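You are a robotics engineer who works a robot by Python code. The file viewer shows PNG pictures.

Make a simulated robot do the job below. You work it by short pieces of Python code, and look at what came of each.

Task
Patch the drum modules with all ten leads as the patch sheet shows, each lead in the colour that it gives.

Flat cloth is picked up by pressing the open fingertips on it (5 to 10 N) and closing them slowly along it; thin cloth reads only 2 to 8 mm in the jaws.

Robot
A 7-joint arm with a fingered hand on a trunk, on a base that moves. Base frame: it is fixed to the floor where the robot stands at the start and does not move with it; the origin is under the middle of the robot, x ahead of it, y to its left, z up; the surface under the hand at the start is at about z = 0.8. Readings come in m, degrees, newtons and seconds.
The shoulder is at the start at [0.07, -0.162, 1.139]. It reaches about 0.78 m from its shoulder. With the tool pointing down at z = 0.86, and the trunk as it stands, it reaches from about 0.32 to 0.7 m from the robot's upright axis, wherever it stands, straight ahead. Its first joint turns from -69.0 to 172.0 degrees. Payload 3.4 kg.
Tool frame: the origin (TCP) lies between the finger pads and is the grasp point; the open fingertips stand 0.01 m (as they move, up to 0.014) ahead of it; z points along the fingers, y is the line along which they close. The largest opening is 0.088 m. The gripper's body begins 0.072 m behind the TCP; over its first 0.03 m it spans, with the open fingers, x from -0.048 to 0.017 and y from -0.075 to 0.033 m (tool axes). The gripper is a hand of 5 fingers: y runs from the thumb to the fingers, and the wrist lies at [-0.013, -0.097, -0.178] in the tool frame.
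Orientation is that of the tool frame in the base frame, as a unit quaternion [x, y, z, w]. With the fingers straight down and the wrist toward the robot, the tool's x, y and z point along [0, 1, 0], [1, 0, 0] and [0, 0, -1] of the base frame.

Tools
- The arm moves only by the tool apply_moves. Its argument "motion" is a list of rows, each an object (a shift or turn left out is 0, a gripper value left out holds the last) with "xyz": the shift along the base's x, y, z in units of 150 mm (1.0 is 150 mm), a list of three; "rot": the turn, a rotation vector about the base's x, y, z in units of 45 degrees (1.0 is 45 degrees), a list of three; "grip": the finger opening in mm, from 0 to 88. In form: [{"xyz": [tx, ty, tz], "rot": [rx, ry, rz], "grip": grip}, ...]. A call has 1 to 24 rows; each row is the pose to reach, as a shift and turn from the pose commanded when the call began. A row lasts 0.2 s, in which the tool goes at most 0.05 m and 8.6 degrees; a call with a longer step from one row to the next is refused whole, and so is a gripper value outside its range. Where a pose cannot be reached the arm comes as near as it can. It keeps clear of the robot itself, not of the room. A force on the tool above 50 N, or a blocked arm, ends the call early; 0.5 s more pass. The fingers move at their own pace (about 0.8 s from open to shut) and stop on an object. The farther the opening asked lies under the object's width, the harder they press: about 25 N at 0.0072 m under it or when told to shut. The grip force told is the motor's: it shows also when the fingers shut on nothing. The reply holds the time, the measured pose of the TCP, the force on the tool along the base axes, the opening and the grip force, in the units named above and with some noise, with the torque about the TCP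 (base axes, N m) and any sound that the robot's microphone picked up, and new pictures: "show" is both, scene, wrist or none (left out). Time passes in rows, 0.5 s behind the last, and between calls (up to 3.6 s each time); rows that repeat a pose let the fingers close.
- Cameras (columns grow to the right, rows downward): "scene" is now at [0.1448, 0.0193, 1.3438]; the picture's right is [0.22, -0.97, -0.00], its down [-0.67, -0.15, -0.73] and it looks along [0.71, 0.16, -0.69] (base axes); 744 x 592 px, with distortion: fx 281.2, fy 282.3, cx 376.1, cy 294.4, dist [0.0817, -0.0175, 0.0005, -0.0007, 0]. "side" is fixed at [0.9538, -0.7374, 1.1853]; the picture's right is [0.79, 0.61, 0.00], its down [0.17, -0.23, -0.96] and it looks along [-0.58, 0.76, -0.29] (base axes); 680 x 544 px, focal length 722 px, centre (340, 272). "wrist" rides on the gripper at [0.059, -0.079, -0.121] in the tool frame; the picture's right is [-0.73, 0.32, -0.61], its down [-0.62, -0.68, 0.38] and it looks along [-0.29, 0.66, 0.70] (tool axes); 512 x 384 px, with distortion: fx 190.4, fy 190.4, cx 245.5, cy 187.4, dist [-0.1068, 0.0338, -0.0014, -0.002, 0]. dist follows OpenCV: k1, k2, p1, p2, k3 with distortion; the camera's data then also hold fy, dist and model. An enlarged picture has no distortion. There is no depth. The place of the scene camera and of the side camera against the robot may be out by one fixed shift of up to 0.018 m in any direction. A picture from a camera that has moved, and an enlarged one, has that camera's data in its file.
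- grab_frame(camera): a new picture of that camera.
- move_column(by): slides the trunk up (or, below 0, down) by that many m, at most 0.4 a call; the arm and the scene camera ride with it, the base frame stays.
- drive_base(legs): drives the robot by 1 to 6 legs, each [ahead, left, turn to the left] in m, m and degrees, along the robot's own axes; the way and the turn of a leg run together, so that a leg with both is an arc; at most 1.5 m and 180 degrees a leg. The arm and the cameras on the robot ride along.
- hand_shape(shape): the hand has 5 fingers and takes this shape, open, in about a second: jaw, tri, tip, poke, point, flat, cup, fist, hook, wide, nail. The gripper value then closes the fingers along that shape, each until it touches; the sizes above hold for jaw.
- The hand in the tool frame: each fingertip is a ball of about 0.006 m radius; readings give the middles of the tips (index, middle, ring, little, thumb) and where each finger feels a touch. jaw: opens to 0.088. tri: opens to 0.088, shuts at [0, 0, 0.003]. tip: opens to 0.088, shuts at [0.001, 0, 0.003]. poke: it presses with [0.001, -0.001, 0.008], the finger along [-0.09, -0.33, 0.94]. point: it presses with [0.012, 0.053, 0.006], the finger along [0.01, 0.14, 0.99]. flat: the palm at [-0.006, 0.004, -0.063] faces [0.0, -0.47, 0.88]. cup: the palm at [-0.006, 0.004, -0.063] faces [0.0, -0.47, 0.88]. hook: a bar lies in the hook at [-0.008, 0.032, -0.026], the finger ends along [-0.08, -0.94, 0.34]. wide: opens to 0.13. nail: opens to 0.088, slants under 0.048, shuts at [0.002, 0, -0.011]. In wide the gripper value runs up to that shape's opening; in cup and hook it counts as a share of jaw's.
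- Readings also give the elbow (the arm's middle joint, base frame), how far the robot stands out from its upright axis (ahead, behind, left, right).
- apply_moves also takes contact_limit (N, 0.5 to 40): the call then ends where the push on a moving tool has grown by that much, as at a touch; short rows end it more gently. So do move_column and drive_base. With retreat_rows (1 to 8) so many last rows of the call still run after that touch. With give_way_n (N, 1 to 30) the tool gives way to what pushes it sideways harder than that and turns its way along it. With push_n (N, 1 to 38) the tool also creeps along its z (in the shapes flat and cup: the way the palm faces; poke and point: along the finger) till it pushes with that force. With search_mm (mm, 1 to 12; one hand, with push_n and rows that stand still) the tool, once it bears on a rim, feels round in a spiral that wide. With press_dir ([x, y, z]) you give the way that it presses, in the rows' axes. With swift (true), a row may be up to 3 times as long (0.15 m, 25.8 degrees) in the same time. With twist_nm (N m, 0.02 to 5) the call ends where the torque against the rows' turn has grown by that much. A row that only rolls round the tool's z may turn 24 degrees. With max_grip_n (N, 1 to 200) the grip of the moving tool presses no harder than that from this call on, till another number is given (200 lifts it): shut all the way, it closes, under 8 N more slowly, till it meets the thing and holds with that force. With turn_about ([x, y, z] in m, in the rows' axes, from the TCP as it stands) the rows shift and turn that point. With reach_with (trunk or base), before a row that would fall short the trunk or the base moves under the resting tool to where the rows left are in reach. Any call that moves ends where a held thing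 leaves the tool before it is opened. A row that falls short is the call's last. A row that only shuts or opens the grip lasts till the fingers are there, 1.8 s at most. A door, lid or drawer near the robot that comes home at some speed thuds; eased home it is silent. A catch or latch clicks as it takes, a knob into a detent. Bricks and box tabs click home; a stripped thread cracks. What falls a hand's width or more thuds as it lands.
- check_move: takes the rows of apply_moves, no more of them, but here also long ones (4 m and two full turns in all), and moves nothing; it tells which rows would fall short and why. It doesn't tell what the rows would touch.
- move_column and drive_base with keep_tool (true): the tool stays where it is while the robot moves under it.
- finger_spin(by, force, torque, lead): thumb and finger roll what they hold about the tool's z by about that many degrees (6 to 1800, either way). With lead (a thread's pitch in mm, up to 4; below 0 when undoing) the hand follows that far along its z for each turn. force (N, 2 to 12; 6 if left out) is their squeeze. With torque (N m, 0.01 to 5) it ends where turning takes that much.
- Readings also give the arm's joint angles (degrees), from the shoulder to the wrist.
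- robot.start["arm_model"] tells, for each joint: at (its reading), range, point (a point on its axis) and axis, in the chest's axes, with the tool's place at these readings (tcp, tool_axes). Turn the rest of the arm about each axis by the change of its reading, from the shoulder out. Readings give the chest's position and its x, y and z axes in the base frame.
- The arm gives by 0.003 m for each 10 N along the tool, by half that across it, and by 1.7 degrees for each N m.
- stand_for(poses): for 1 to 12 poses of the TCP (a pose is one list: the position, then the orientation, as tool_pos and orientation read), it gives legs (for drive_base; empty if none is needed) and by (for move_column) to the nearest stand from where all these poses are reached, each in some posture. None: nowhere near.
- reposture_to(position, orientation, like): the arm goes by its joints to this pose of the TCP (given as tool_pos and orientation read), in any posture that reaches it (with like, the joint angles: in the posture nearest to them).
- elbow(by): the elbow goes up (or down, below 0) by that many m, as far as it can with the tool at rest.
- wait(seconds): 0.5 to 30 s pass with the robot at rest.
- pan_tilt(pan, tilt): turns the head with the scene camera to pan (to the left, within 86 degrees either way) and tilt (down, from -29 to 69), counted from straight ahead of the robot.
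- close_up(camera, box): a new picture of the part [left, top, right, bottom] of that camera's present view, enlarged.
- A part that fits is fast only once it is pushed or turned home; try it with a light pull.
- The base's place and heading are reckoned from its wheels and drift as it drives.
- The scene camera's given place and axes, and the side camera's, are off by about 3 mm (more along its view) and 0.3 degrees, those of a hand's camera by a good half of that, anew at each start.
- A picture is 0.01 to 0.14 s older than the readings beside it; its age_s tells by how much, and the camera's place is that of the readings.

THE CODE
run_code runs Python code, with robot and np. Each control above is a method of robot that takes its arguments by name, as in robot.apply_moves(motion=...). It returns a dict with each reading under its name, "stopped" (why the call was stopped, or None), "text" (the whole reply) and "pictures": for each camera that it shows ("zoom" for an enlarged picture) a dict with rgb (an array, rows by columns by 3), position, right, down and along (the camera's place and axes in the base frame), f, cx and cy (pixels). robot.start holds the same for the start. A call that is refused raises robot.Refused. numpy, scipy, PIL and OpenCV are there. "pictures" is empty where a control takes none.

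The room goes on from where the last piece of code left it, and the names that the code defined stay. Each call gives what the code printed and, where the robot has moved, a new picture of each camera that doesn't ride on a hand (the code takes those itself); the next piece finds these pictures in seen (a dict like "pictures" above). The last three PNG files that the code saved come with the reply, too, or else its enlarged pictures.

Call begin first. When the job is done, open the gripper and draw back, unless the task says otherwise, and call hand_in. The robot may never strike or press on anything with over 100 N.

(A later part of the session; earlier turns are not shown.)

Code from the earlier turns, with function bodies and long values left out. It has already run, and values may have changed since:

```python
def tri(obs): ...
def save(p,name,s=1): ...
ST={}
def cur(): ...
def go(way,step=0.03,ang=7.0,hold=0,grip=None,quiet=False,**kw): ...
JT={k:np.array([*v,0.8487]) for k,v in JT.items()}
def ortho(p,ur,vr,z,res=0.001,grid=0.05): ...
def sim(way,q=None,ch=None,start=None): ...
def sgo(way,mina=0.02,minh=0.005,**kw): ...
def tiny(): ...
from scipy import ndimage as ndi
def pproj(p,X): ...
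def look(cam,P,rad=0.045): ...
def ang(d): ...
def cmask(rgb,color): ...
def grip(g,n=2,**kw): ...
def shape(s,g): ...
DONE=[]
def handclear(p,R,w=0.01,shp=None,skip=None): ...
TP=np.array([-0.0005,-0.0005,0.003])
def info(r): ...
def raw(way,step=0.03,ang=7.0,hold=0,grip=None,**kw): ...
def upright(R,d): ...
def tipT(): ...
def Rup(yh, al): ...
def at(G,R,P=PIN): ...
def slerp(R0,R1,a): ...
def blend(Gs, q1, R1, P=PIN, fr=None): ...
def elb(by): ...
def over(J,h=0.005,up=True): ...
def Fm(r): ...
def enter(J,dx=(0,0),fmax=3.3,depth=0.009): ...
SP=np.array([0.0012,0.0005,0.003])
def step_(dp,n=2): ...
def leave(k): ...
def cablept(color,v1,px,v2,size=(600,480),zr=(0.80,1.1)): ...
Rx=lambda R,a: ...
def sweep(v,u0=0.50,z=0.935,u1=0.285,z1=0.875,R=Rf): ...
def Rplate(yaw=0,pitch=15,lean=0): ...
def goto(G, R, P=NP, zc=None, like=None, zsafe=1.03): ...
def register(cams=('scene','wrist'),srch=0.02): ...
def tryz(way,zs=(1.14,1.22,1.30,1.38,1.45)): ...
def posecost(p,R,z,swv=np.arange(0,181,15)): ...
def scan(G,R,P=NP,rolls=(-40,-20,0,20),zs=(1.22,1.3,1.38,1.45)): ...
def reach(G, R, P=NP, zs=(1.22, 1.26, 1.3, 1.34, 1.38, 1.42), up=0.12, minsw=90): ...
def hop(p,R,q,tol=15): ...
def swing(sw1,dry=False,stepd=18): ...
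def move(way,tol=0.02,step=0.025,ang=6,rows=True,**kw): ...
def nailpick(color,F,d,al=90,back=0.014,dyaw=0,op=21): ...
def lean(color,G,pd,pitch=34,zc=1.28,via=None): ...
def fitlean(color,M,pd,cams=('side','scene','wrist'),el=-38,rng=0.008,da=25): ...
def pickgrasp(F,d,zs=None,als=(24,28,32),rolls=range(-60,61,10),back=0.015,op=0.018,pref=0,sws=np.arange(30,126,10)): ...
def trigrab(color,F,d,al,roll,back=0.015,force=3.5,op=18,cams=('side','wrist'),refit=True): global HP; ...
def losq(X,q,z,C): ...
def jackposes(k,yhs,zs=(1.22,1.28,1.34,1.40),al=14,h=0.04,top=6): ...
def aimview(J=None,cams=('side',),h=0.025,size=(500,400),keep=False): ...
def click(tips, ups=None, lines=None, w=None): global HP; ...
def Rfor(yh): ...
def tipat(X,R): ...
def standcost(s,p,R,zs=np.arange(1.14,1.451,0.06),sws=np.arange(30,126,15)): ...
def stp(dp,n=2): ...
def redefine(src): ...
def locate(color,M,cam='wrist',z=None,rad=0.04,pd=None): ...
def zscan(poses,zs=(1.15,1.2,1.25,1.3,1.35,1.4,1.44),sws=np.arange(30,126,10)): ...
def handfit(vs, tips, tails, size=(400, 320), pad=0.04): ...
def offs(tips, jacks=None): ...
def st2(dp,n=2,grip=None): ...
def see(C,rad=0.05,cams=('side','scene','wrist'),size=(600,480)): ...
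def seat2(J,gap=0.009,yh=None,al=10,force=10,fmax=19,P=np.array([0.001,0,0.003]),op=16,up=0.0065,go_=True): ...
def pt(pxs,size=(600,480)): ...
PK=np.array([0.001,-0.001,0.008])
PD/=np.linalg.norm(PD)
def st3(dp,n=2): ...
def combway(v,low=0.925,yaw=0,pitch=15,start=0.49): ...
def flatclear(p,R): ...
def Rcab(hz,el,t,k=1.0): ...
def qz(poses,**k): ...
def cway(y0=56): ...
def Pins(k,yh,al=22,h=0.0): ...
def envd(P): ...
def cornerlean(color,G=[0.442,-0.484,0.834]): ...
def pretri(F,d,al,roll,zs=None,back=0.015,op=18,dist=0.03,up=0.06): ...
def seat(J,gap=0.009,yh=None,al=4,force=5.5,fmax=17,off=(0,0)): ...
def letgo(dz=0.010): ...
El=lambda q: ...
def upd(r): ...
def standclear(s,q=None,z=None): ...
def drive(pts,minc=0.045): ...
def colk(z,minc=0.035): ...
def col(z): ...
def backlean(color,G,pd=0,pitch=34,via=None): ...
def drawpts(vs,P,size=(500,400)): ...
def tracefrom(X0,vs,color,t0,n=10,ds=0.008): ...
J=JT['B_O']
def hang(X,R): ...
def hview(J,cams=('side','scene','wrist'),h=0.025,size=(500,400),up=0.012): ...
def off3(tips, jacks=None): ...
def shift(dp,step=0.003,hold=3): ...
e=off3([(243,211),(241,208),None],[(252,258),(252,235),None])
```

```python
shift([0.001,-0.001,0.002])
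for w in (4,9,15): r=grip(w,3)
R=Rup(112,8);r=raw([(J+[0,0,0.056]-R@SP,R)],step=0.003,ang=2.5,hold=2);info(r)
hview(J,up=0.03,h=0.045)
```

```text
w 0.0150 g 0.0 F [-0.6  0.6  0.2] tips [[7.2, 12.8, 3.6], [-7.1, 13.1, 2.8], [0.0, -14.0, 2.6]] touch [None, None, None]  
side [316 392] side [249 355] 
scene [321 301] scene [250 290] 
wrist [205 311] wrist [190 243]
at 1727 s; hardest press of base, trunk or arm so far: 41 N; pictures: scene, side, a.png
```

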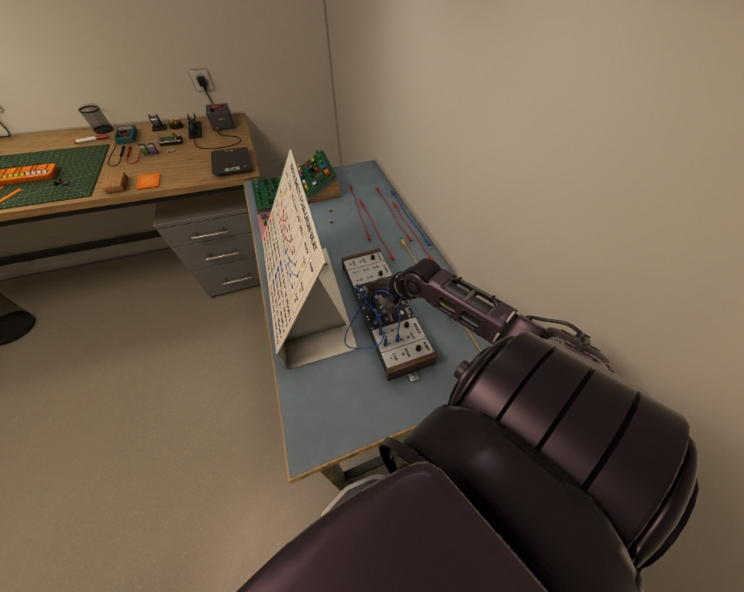

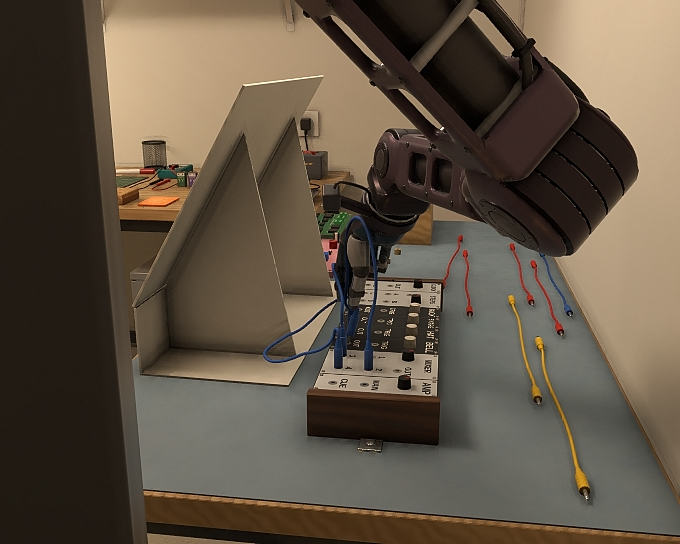

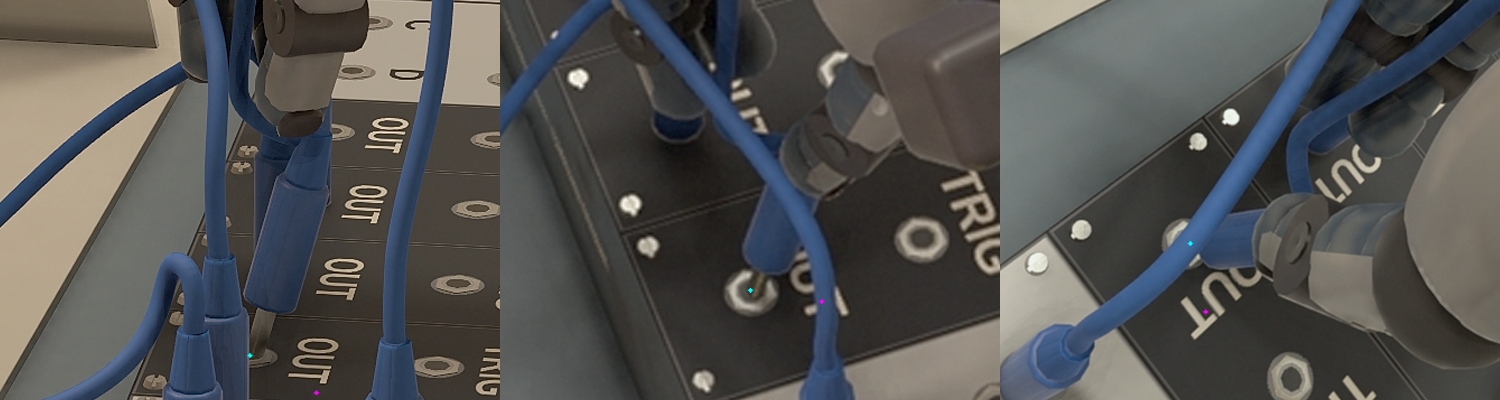

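```python
p,R=ST['cmd'];r=raw([(p+[0.003,0.002,0.008],R)],step=0.004,hold=2,grip=26)
r=raw([(p+[0.03,0.012,0.015],R),(p+[0.075,0.03,0.05],R)],step=0.006,hold=2,contact_limit=3);info(r)
see(J+[0,0,0.04],0.055)
```

```text
w 0.0259 g 0.0 F [-0.  -0.   0.6] tips [[7.1, 19.0, 4.5], [-6.4, 18.9, 3.6], [-0.5, -19.5, 2.4]] touch [None, None, None]
at 1732 s; hardest press of base, trunk or arm so far: 41 N; pictures: scene, side, a.png
```

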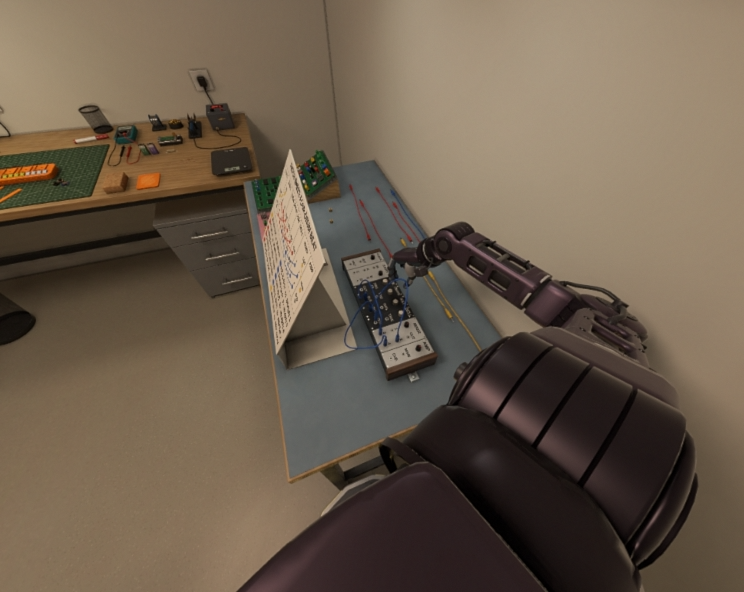

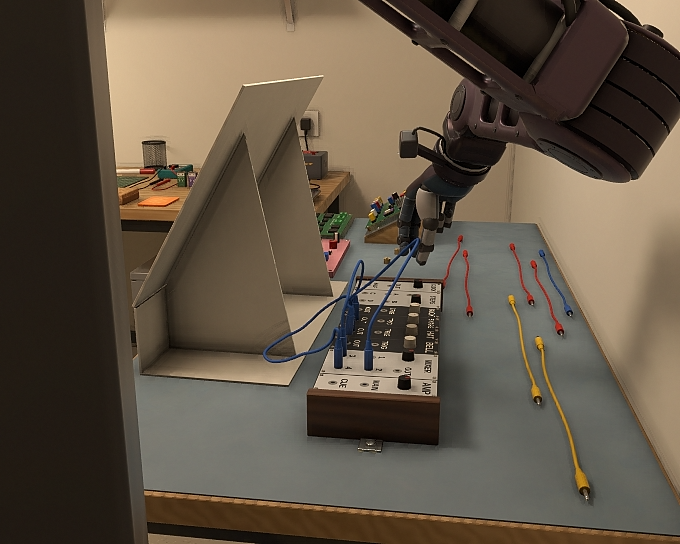

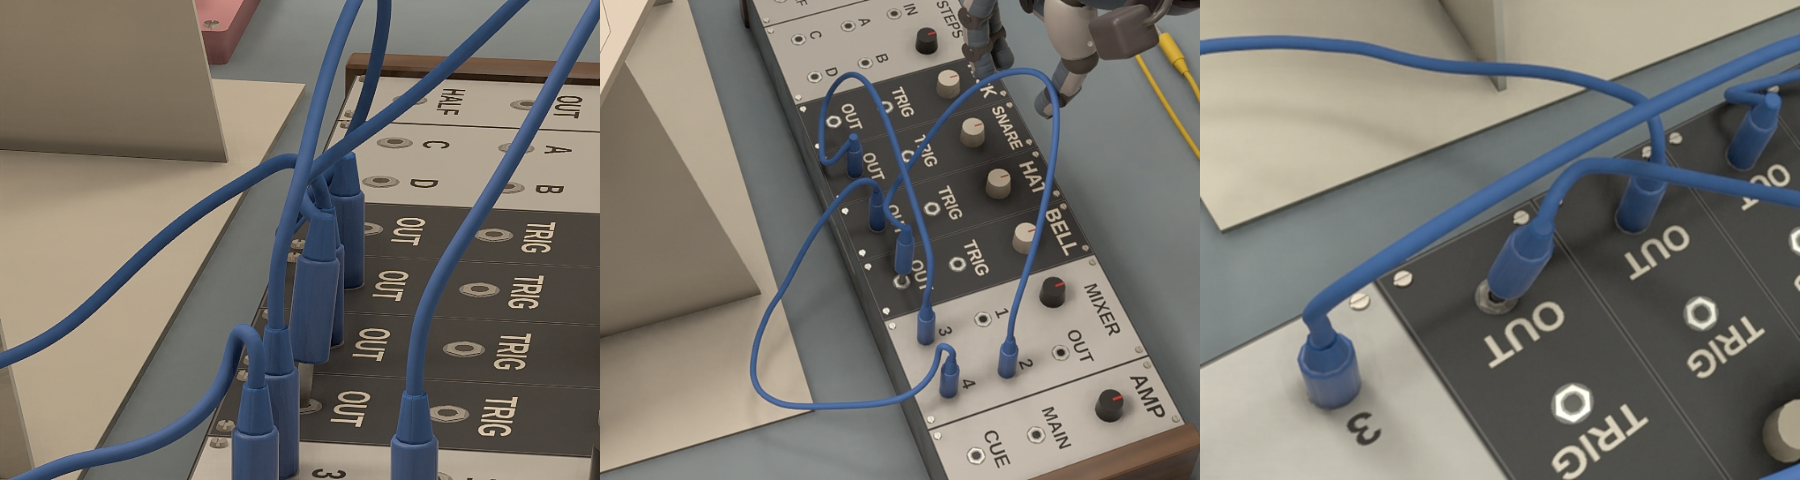

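```python
p,R=ST['cmd'];move([(p+[0.045,0.01,0.02],R)],step=0.012)
r=upd(robot.hand_shape(shape='poke'));r=raw([ST['cmd']],hold=3)
Rp=upright(Rup(112,0),PD)
for yh in (100,112,125):
    Rp=upright(Rup(yh,0),PD);print(yh,sim([at([0.49,-0.28,0.93],Rp,PK),at([0.44,-0.29,0.905],Rp,PK),at(J+[0.003,0,0.052],Rp,PK)]))
see(J+[0.01,0,0.04],0.055)
```

```text
t=1734 tcp [ 0.4874 -0.2575  0.9776] F [ 0.2 -0.5 -0.3] w 0.0259 g 0.1 elb [ 0.582 -0.594  1.17 ] q [-14, 60, 16, 87, 77, -54, -13] 
100 {'q': array([-18.,  21.,  19., 108.,  29., -40.,   2.]), 'arm': 0.06, 'hand': 0.092, 'marg': 33, 'err': 0.0, 'jump': 7, 'sw': 38}
112 {'q': array([-19.,  30.,  17., 103.,  50., -36., -14.]), 'arm': 0.062, 'hand': 0.092, 'marg': 33, 'err': 0.0, 'jump': 12, 'sw': 50}
125 {'q': array([-18.,  38.,  14.,  97.,  74., -37., -37.]), 'arm': 0.051, 'hand': 0.086, 'marg': 30, 'err': 0.0, 'jump': 13, 'sw': 58}
at 1736 s; hardest press of base, trunk or arm so far: 41 N; pictures: scene, side, a.png
```

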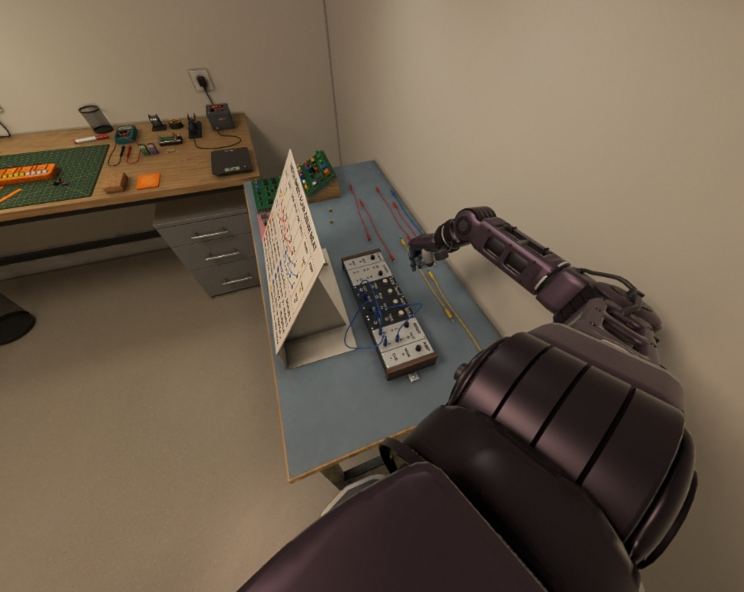

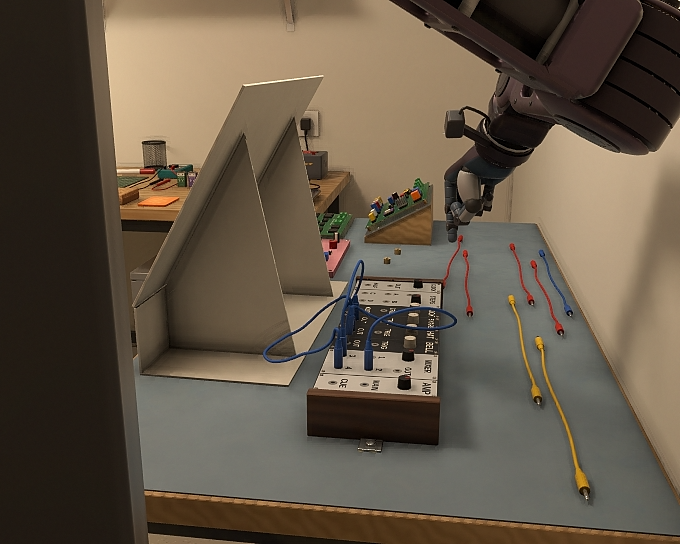

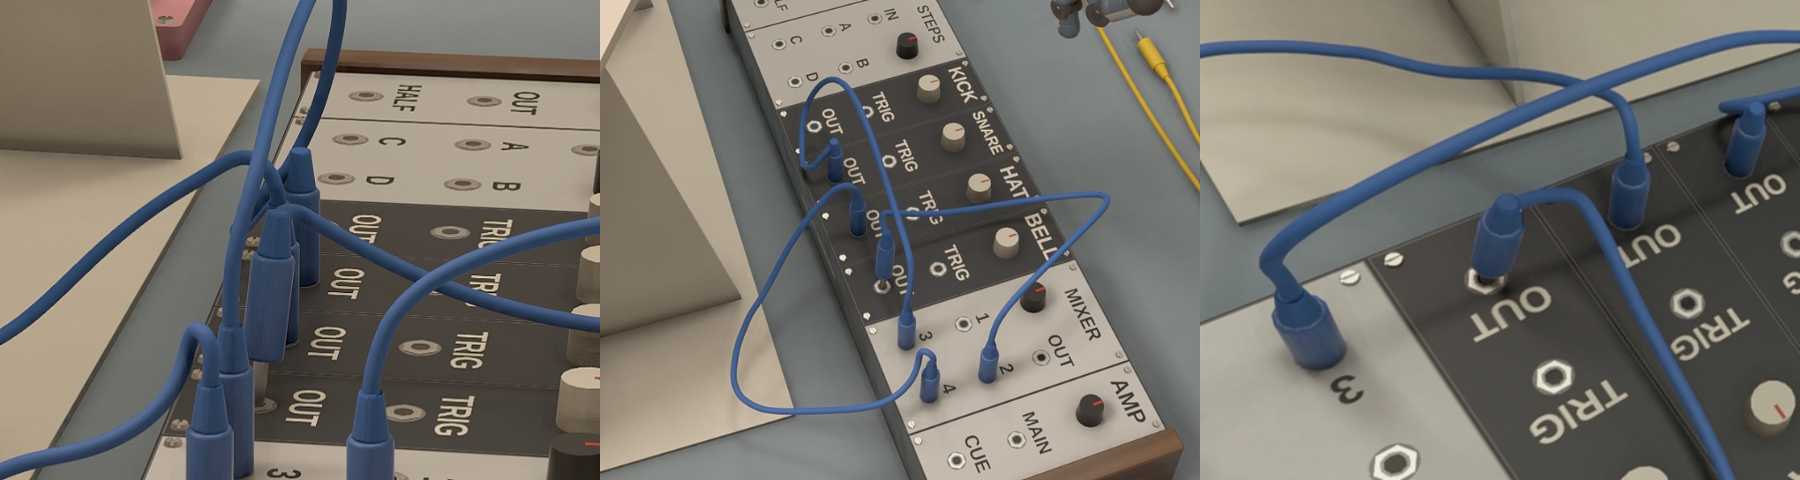

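```python
ST['av']=[(v,np.array([[600/v['rgb'].shape[1],0,0],[0,480/v['rgb'].shape[0],0]]),None) for v in ST['vs']]
e=off3([(277,213),(287,231),(305,204)],[(257,405),(281,286),(286,281)]);X=J+e
Rp=upright(Rup(115,0),PD);FC=np.array([0.0018,0.0003,0.0025])
way=[at([0.45,-0.28,0.935],Rp,FC),at(X+[0.03,0,0.02],Rp,FC),at(X+[0,0,0.013],Rp,FC)];print(sim(way))
r=move(way,step=0.01);r=raw([ST['cmd']],hold=2);print(r['fingertips'][0])
hview(J,up=0.035,h=0.045)
```

```text
tip - jack [ 4.4  3.9 45.8] [0.6 0.8 0.2]
{'q': array([-19.,  34.,  14., 101.,  56., -34., -17.]), 'arm': 0.064, 'hand': 0.094, 'marg': 33, 'err': 0.0, 'jump': 9, 'sw': 55}
t=1740 tcp [ 0.3728 -0.2941  0.9094] F [-0.8  0.4 -0.7] w 0.0001 g 0.1 elb [ 0.513 -0.672  1.076] q [-19, 34, 15, 101, 56, -34, -18] 
[0.0025, 0.0006, 0.0034]
side [343 398] side [249 381] 
scene [325 272] scene [250 305] 
wrist [212 355] wrist [156 292]
at 1740 s; hardest press of base, trunk or arm so far: 41 N; pictures: scene, side, a.png
```

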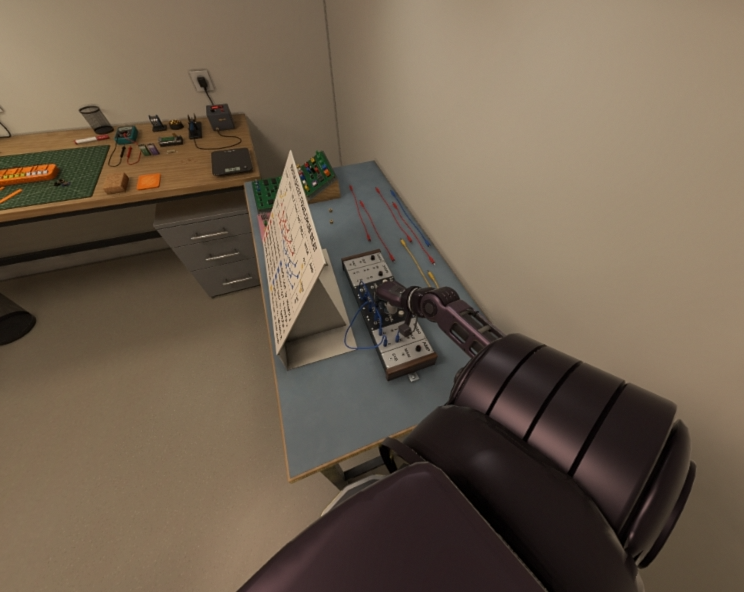

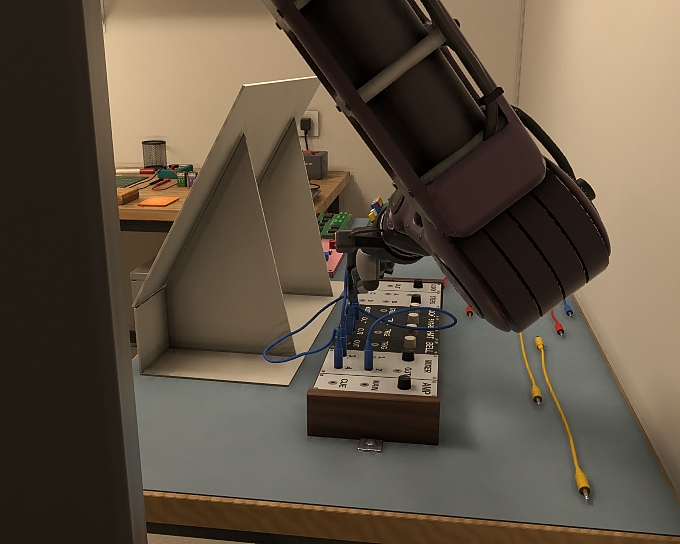

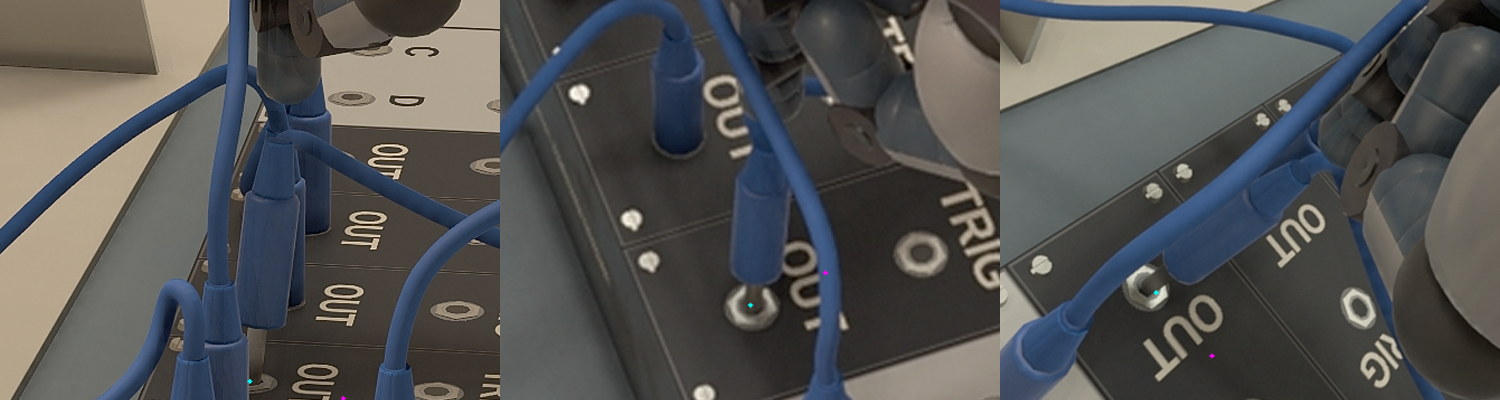

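```python
jk=[(252,383),(252,307),(146,286)]
e=off3([(280,142),(263,153),(297,170)],jk);g=off3([(290,73),(275,92),(347,150)],jk)
p,R=cur();print((p+R@np.array(ST['r']['fingertips'][0])-J)*1e3)
dd=(e-g)*1e3;st3([dd[0],dd[1],dd[2]+8.5])
for i in range(6):
    f=st3([0,0,-1.2])
    if f[2]>1.6: break
hview(J,up=0.03,h=0.04)
```

```text
tip - jack [ 3.8  3.3 45.4] [0.7 0.8 0.3]
tip - jack [ 6.5  5.5 57.3] [0.9 0.9 1.6]
[ 5.0031  3.3319 58.0106]
ft [ 0.3  2.2 54.2] F [ 0.  -0.1 -0.3] None 
ft [ 2.1  0.2 53.4] F [-0.1  0.  -0.1] None 
ft [ 2.2  0.6 53. ] F [-0.1 -0.4  0.3] None 
ft [-0.1  0.7 51.4] F [ 0.1 -0.   0.3] None 
ft [ 1.8  1.2 50.1] F [-0.  -0.2  0.9] [ 0.4 -0.2 -4.6] 
ft [ 3.6 -0.2 50.6] F [0.3 0.1 2. ] [-2.  -0.2 -3.7] 
side [332 445] side [249 374] 
scene [321 308] scene [250 301] 
wrist [176 376] wrist [156 290]
at 1746 s; hardest press of base, trunk or arm so far: 41 N; pictures: scene, side, a.png
```

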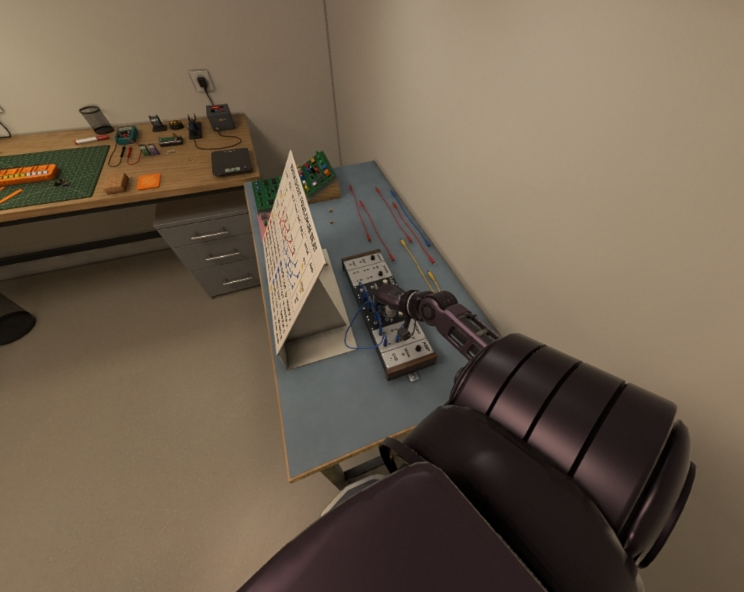

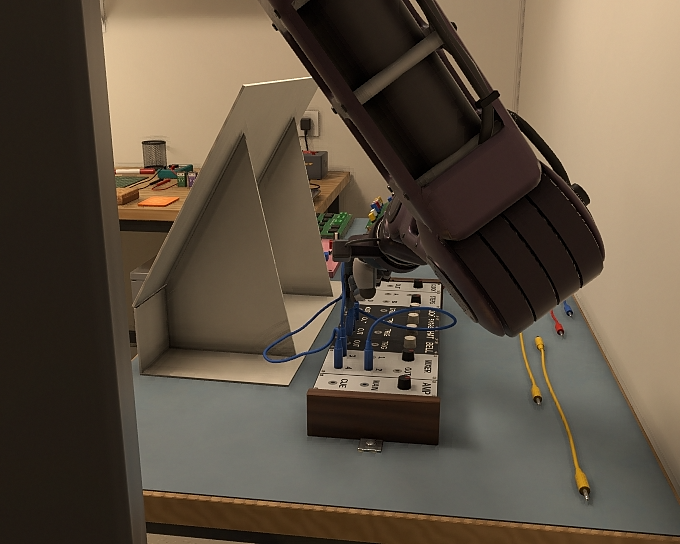

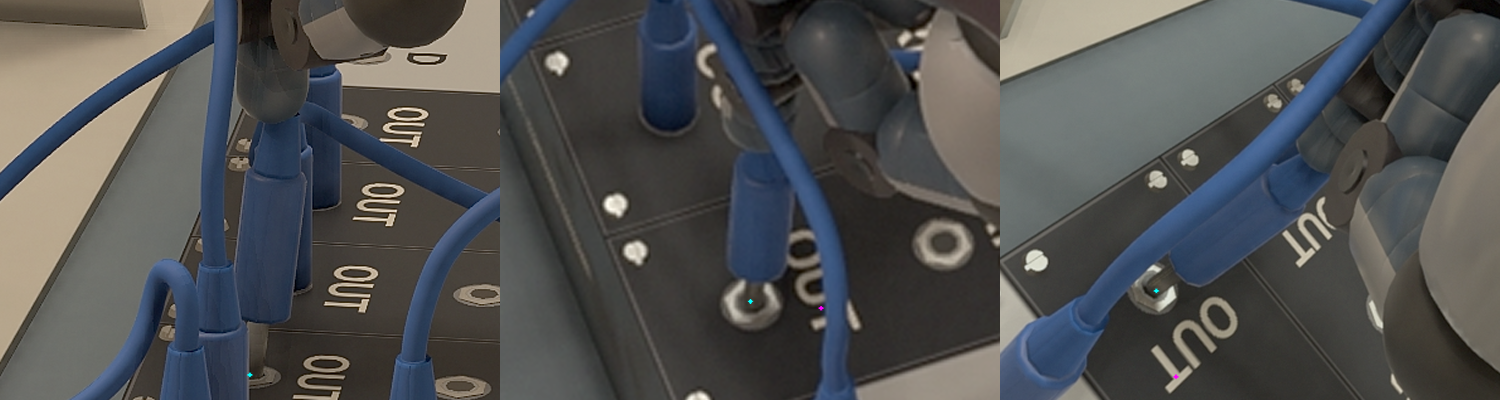

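```python
def pokedown(n=14):
    for i in range(n):
        f=st3([0,0,-1.5])
        if ST['r'].get('heard'): return True
        if f[2]>18 or not (ST['r'].get('touch') or [None])[0] or np.hypot(f[0],f[1])>3.5: return False
st3([-1.6,-1.2,-0.5]);st3([-1.4,-1.0,-0.7])
print(pokedown())
hview(J,up=0.025,h=0.04)
```

```text
ft [-0.1 -0.  49.2] F [-0.2  0.4  2.9] [ 0.1 -0.6 -5.2] 
ft [ 0.  -3.  48.7] F [-0.2  0.4  2.8] [-0.7 -0.1 -3.6] 
ft [ 0.2 -2.2 47.5] F [-0.1  0.2  2.7] [-0.4 -1.6 -6.1] 
ft [-1.7 -0.7 46.1] F [-0.1 -0.4  3.6] [ 0.5 -1.4 -3.5] 
ft [-2.1 -0.4 45.5] F [-0.7 -0.5  5.3] [ 1.2 -0.5 -3.2] 
ft [-0.5  0.9 45.1] F [-0.6 -1.1  6.6] [-0.8 -1.1 -4.6] 
ft [-0.7  1.4 44.8] F [-0.3 -0.8  8.8] [ 0.3 -0.1 -4. ] 
ft [-0.8  1.2 45. ] F [-0.  -1.2 10.2] [ 0.4 -0.6 -4.4] 
ft [-0.8 -0.6 43.9] F [-0.4 -1.4 12.1] [ 0.2  1.3 -3.5] 
ft [-0.3 -0.6 44.5] F [-0.4 -1.5 14.3] [ 0.3  1.4 -3.5] 
ft [-0.3 -0.7 42. ] F [-1.1 -1.5 16.6] [ 0.1  1.1 -3.5] 
ft [-1.1  0.8 41.4] F [-0.6 -2.1 19.7] [ 1.1  1.1 -2.9] 
False
side [316 471] side [249 345] 
scene [312 334] scene [250 285] 
wrist [144 385] wrist [167 278]
at 1759 s; hardest press of base, trunk or arm so far: 41 N; pictures: scene, side, a.png
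```

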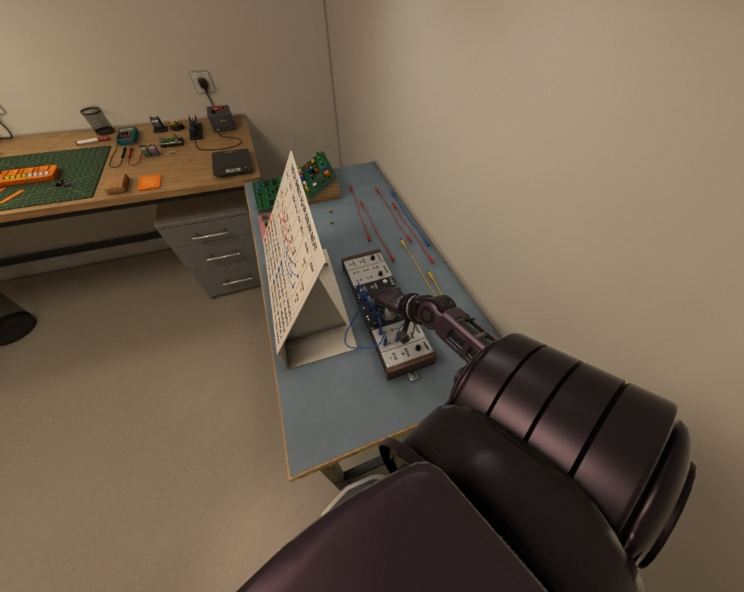

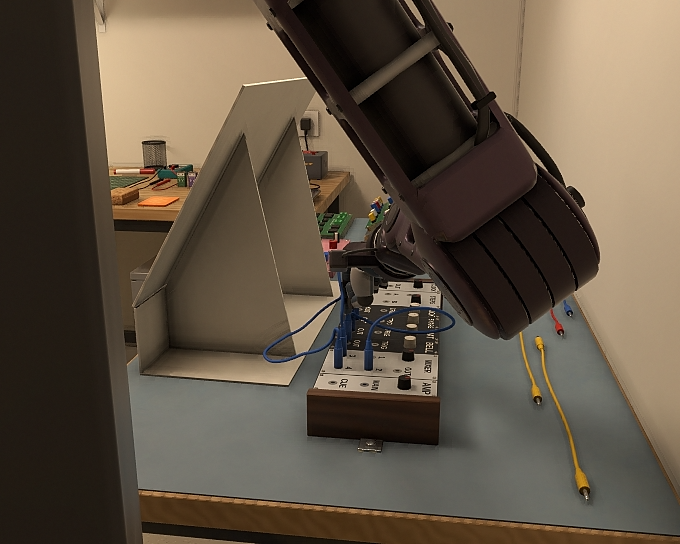

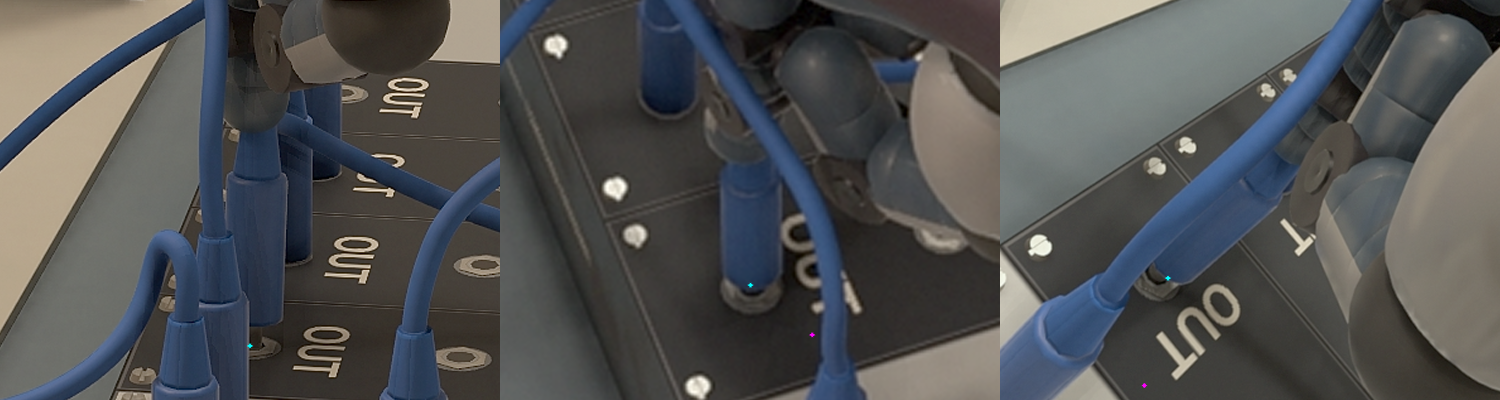

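```python
for i in range(3):
    f=st3([-0.2,-1.1,0])
    if ST['r'].get('heard'): break
hview(J,up=0.025,h=0.04)
```

```text
ft [-1.3  0.2 41.4] F [-0.7 -2.  18. ] [ 1.1  0.5 -3.2] 
ft [-2.7 -2.7 39.1] F [-0.4 -1.6 10.6] [ 1.1  0.7 -2.5] snap
side [304 493] side [249 345] 
scene [310 361] scene [250 284] 
wrist [118 397] wrist [167 279]
at 1760 s; hardest press of base, trunk or arm so far: 41 N; pictures: scene, side, a.png
```

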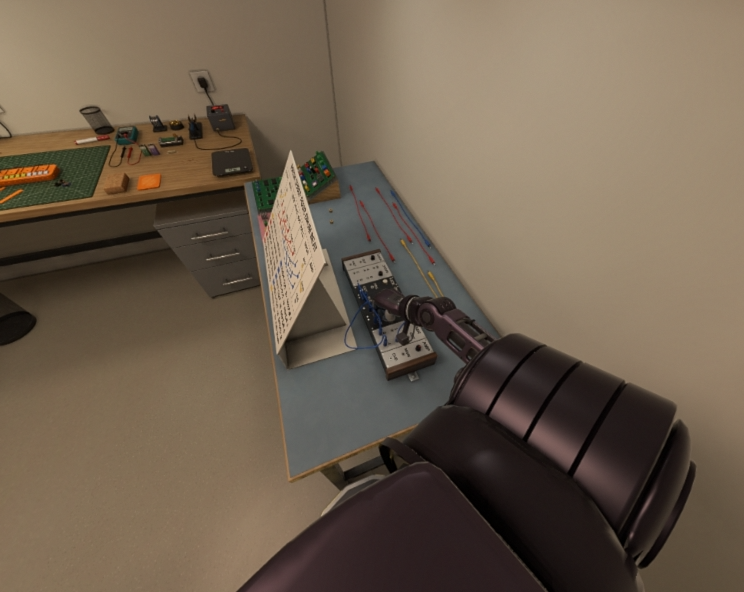

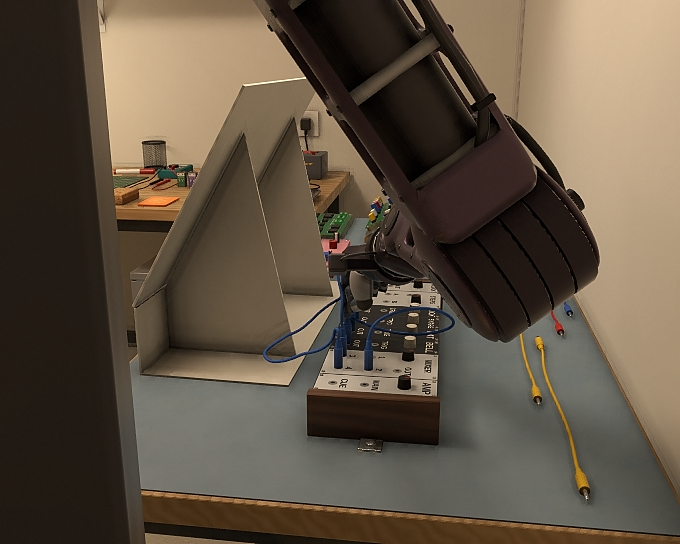

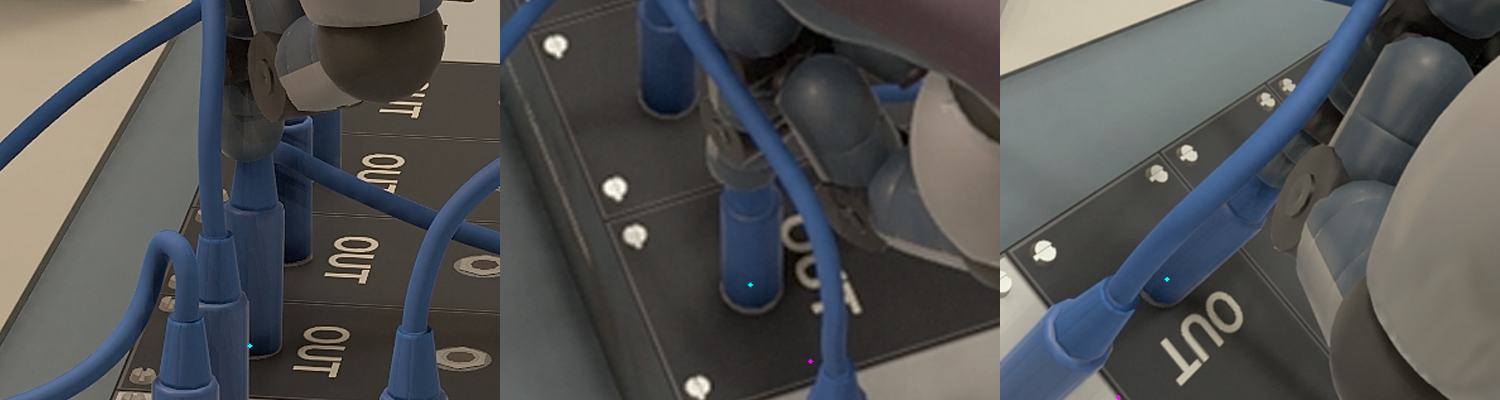

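```python
def unpoke(k,dirn=(0.05,0.015,0.03)):
    p,R=ST['cmd'];r=raw([(p+[0,0,0.014],R)],step=0.004,hold=1)
    p,R=ST['cmd'];way=[(p+np.array(dirn)*[1,1,0.4],R),(p+np.array(dirn)*[1.5,1.5,2.6],R)];s=sim(way);assert s['arm']>0.025,s
    r=go(way,step=0.01,hold=1,contact_limit=4)
    if k not in DONE: DONE.append(k)
unpoke('B_O')
p,R=ST['cmd'];move([at([0.5,-0.2,1.02],Rup(100,0),TP)])
v=look('scene',np.array([0.55,-0.28,0.81]),0.3);O=ortho(v,(0.3,0.72),(-0.6,0.1),0.806,0.0006,0);print(O.shape)
save((255*(O/255.)**0.7).astype('u1'),'a.png')
```

```text
t=1767 tcp [ 0.443  -0.2774  0.9743] F [-0.5  0.1 -0.8] w 0.0001 g 0.1 elb [ 0.572 -0.661  1.13 ] q [-26, 47, 24, 101, 73, -36, -20] 
t=1768 tcp [ 0.5007 -0.197   1.0219] F [-0.2  0.5  0.5] w 0.0001 g 0.1 elb [ 0.573 -0.551  1.184] q [3, 63, 5, 85, 59, -59, 6] 
(700, 1167, 3)
at 1769 s; hardest press of base, trunk or arm so far: 41 N; pictures: scene, side, a.png
```

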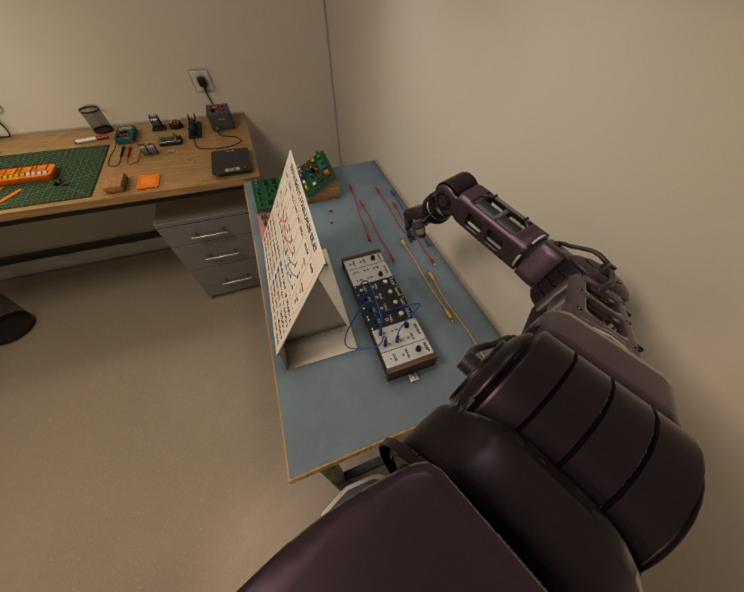

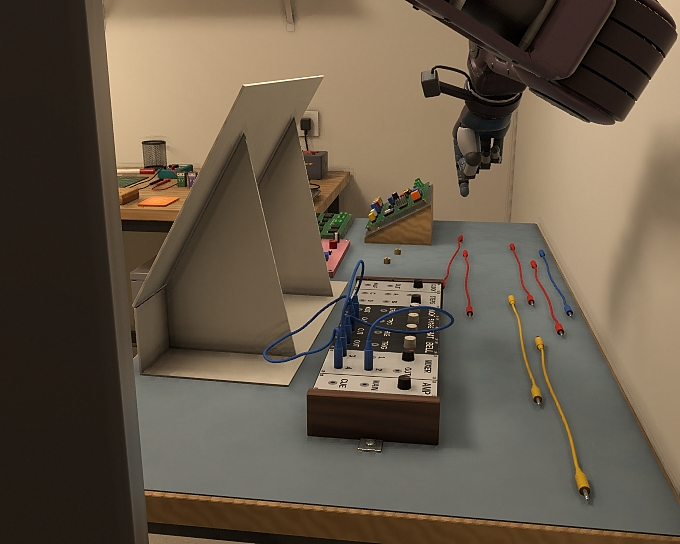

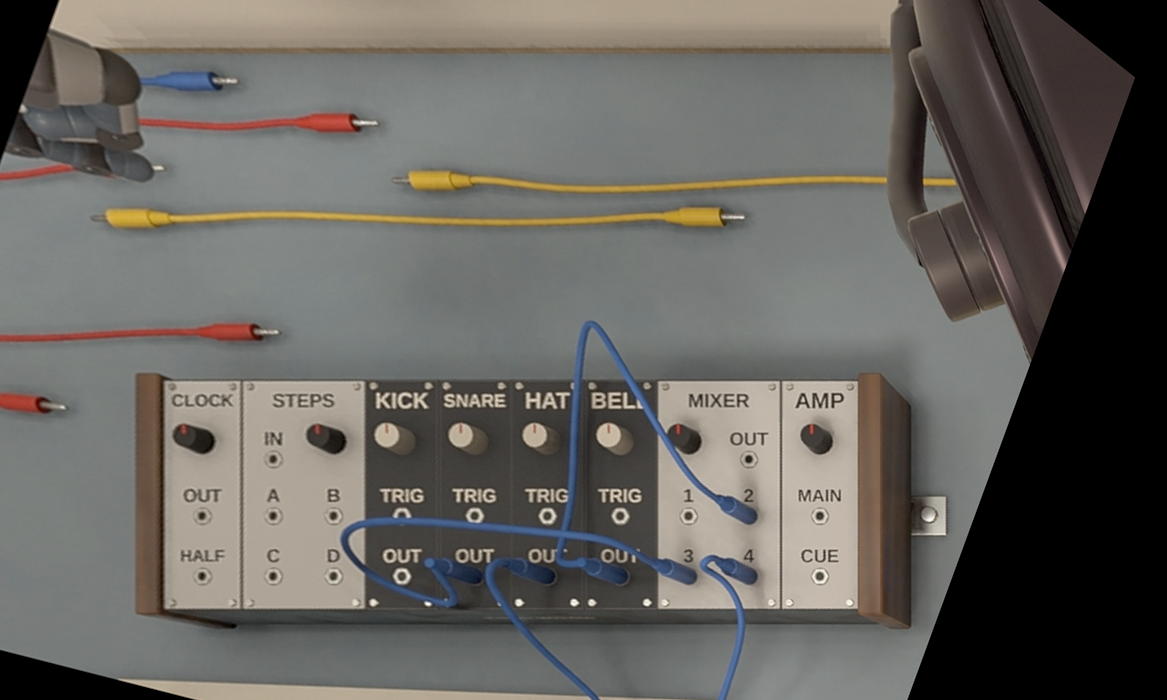

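```python
def cordat(color,v,F,d,s=0.021,z=0.805):
    T=F-0.034*d;res=0.0004;rad=0.04;O=ortho(v,(T[0]-rad,T[0]+rad),(T[1]-rad,T[1]+rad),z,res,0);m=cmask(O,color)
    lab,n=ndi.label(ndi.binary_closing(m,iterations=2));ys,xs=np.nonzero(lab);X=np.c_[T[0]+rad-ys*res,T[1]+rad-xs*res];r_=np.linalg.norm(X-T[:2],axis=1)
    k=lab[ys,xs][r_.argmin()];ax=(X-T[:2])@d[:2];off=np.linalg.norm(X-T[:2]-np.outer(np.clip(ax,0,0.05),d[:2]),axis=1)
    ok=(lab[ys,xs]==k)&(off>0.007);a=X[ok&(abs(r_-s)<0.002)].mean(0);t=X[ok&(abs(r_-s-0.006)<0.002)].mean(0)-X[ok&(abs(r_-s+0.006)<0.002)].mean(0)
    print('cord',a,'heading away %.0f'%ang(np.r_[t,0]));return np.r_[a,z],ang(np.r_[t,0])
F,d,e,v=locate('y',np.array([0.612,-0.163,0.807]),'scene',pd=90)
Gc,hc=cordat('y',v,F,d)
for yh in (10,20,30):
    R=Rup(yh,0);print(yh,handclear(*at(Gc+[0,0,0.003],R,TP),0.014,'tri')[:2],qz([at(Gc+[0,0,0.08],R,TP),at(Gc,R,TP)],zs=(1.2,1.26,1.32)))
for yh in (50,70,90,110):
    R=Rup(yh,0);print(yh,qz([at(JT['M_O']+[0.02,0,0.08],R,TP),at(JT['M_O']+[0.02,0,0.045],R,TP)],zs=(1.26,1.32,1.38,1.44)))
tiny()
```

```text
plug mid [ 0.6113 -0.1626  0.807 ] ang 89.8 err 0.29
cord [ 0.6113 -0.2055] heading away -98
10 [(-1.0, 'mat', [0, -14, 3]), (47.2, 'wall', [-9, 31, -23])] (0.12, 1.26, 120, [71, 66, -109, 57, 62, -64, 112], 'marg', 17, 'arm', 0.115)
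20 [(-1.0, 'mat', [0, -14, 3]), (47.2, 'wall', [-9, 31, -23])] (-0.05, 1.26, 120, [71, 69, -109, 62, 58, -58, 107], 'marg', 22, 'arm', 0.102)
30 [(-1.0, 'mat', [0, -14, 3]), (45.7, 'wall', [-40, 16, -68])] (-0.12, 1.26, 120, [70, 73, -108, 66, 54, -53, 102], 'marg', 28, 'arm', 0.089)
50 (0.07, 1.44, 30, [-16, 14, 17, 100, -12, -64, 55], 'marg', 16, 'arm', 0.172)
70 (-0.18, 1.44, 60, [-24, 31, 5, 100, 1, -53, 56], 'marg', 28, 'arm', 0.133)
90 (-0.22, 1.44, 50, [-24, 23, 19, 97, 22, -45, 11], 'marg', 35, 'arm', 0.162)
110 (-0.24, 1.44, 80, [-28, 43, 4, 92, 44, -30, 1], 'marg', 38, 'arm', 0.087)
at 1769 s; hardest press of base, trunk or arm so far: 41 N; pictures: t.png
```

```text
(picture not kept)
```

```python
def cordgrab(G,R,op=12,force=4,push=2.5,lift=0.03,P=TP):
    G=np.array(G,float);sgo([at(np.r_[G[:2],0.83],R,P)],step=0.012,quiet=True,grip=op,hold=1)
    sgo([at(np.r_[G[:2],0.8135],R,P)],step=0.006,quiet=True,minh=-0.003)
    r=raw([at(np.r_[G[:2],0.802],R,P)],step=0.0012,contact_limit=2.5);print('touch',(cur()[0]+R@P).round(4),bool(r['stopped']))
    r=grip(0,6,max_grip_n=force,push_n=push,press_dir=[0,0,-1]);info(r)
    p,R=cur();r=raw([(p+[0,0,lift],R)],step=0.006,hold=1);info(r);return r
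shape('tri',12);R=Rup(15,0)
move([at([0.54,-0.2,0.97],Rup(70,0),TP)]);colk(1.27);swing(118)
move([at(Gc+[-0.01,0,0.09],Rup(40,0),TP),at(Gc+[0,0,0.05],R,TP)]);r=raw([ST['cmd']],hold=1)
F,d,e,v=locate('y',F-0.012*d,'wrist',pd=90);Gc,hc=cordat('y',v,F,d)
r=cordgrab(Gc,R)
see(Gc+[0,0.01,0.02],0.05)
```

```text
t=1773 tcp [ 0.5394 -0.1983  0.973 ] F [0.8 0.1 0.2] w 0.0110 g 0.0 elb [ 0.552 -0.556  1.152] q [4, 55, 6, 82, 34, -63, 37] 
Traceback (most recent call last):
  File "code306", line 8, in <module>
    move([at([0.54,-0.2,0.97],Rup(70,0),TP)]);colk(1.27);swing(118)
                                                         ~~~~~^^^^^
  File "code167", line 11, in swing
    else: assert nc[1]>0.025 and nc[3]>0.015 and nc[4]>9 and j<60,(s,nc,j)
                 ^^^^^^^^^^^^^^^^^^^^^^^^^^^^^^^^^^^^^^^^^^^^^^^^
AssertionError: (np.float64(118.0), (np.float64(0.5850922820628702), np.float64(0.06060200690876099), np.float64(0.11331242407267086), np.float64(0.2009062328859103), np.float64(7.094126898627109)), np.float64(109.17067507984297))
at 1775 s; hardest press of base, trunk or arm so far: 41 N; pictures: scene, side
```

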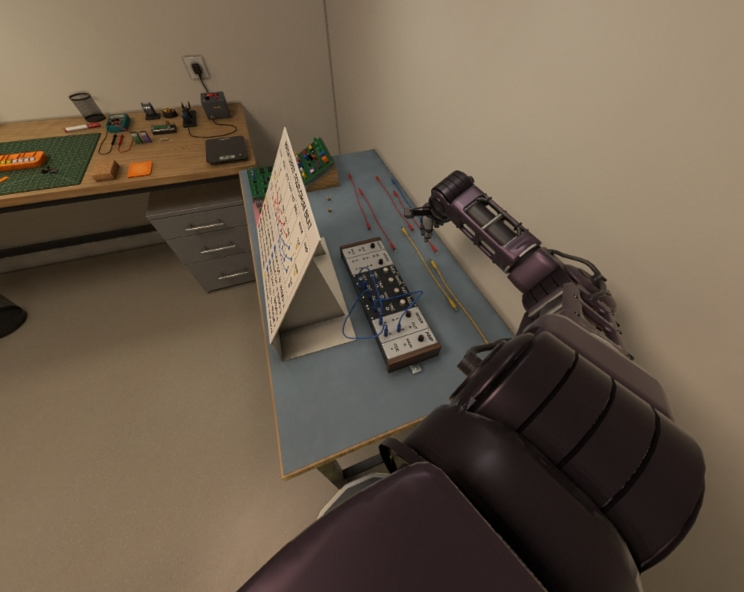

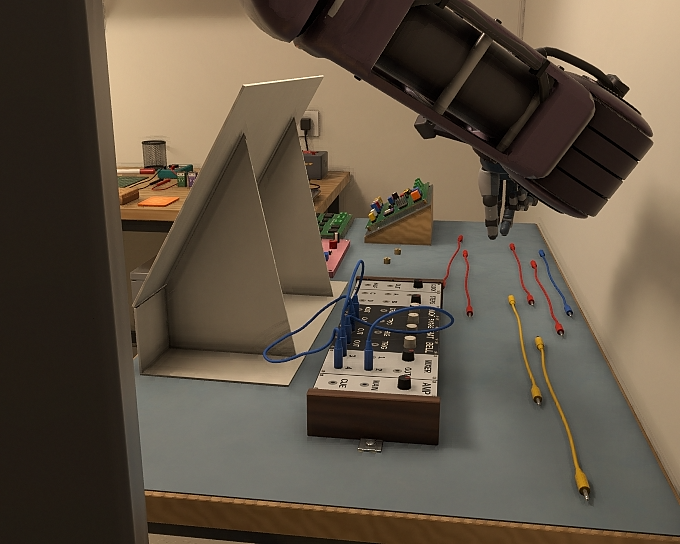

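```python
move([at(Gc+[-0.02,0,0.09],Rup(55,0),TP)]);swing(114,stepd=10)
move([at(Gc+[0,0,0.05],R,TP)]);r=raw([ST['cmd']],hold=1)
F,d,e,v=locate('y',F-0.012*d,'wrist',pd=90);Gc,hc=cordat('y',v,F,d)
r=cordgrab(Gc,R)
see(Gc+[0,0.01,0.02],0.05)
```

```text
t=1776 tcp [ 0.5929 -0.205   0.8977] F [ 0.1  0.2 -0.1] w 0.0110 g 0.1 elb [ 0.543 -0.554  1.089] q [5, 53, 8, 74, 26, -63, 46] 
t=1783 tcp [ 0.5908 -0.2036  0.8972] F [ 0.4 -0.1 -0.7] w 0.0110 g 0.0 elb [ 0.577 -0.511  1.219] q [52, 79, -85, 74, 47, -41, 82] 
t=1785 tcp [ 0.6114 -0.2042  0.8563] F [0.5 0.2 0. ] w 0.0110 g 0.1 elb [ 0.524 -0.465  1.174] q [52, 63, -84, 52, 52, -61, 106] 
plug mid [ 0.6103 -0.1643  0.807 ] ang 89.5 err 0.21
cord [ 0.6103 -0.2073] heading away -98
touch [ 0.6105 -0.2058  0.8104] True
w 0.0000 g 4.2 F [-0.8  0.1  2.8] tips [[8.0, -1.1, 2.4], [-7.1, 1.6, 3.7], [-0.2, -5.1, 4.4]] touch [None, [-8.9, 1.1, 10.1], [3.4, -8.7, 10.6]]  
w 0.0000 g 3.7 F [ 0.7  0.  -0.9] tips [[6.8, -2.6, 1.4], [-6.9, 3.1, 4.0], [-0.9, -4.3, 3.5]] touch [None, None, None]
at 1793 s; hardest press of base, trunk or arm so far: 41 N; pictures: scene, side, a.png
```

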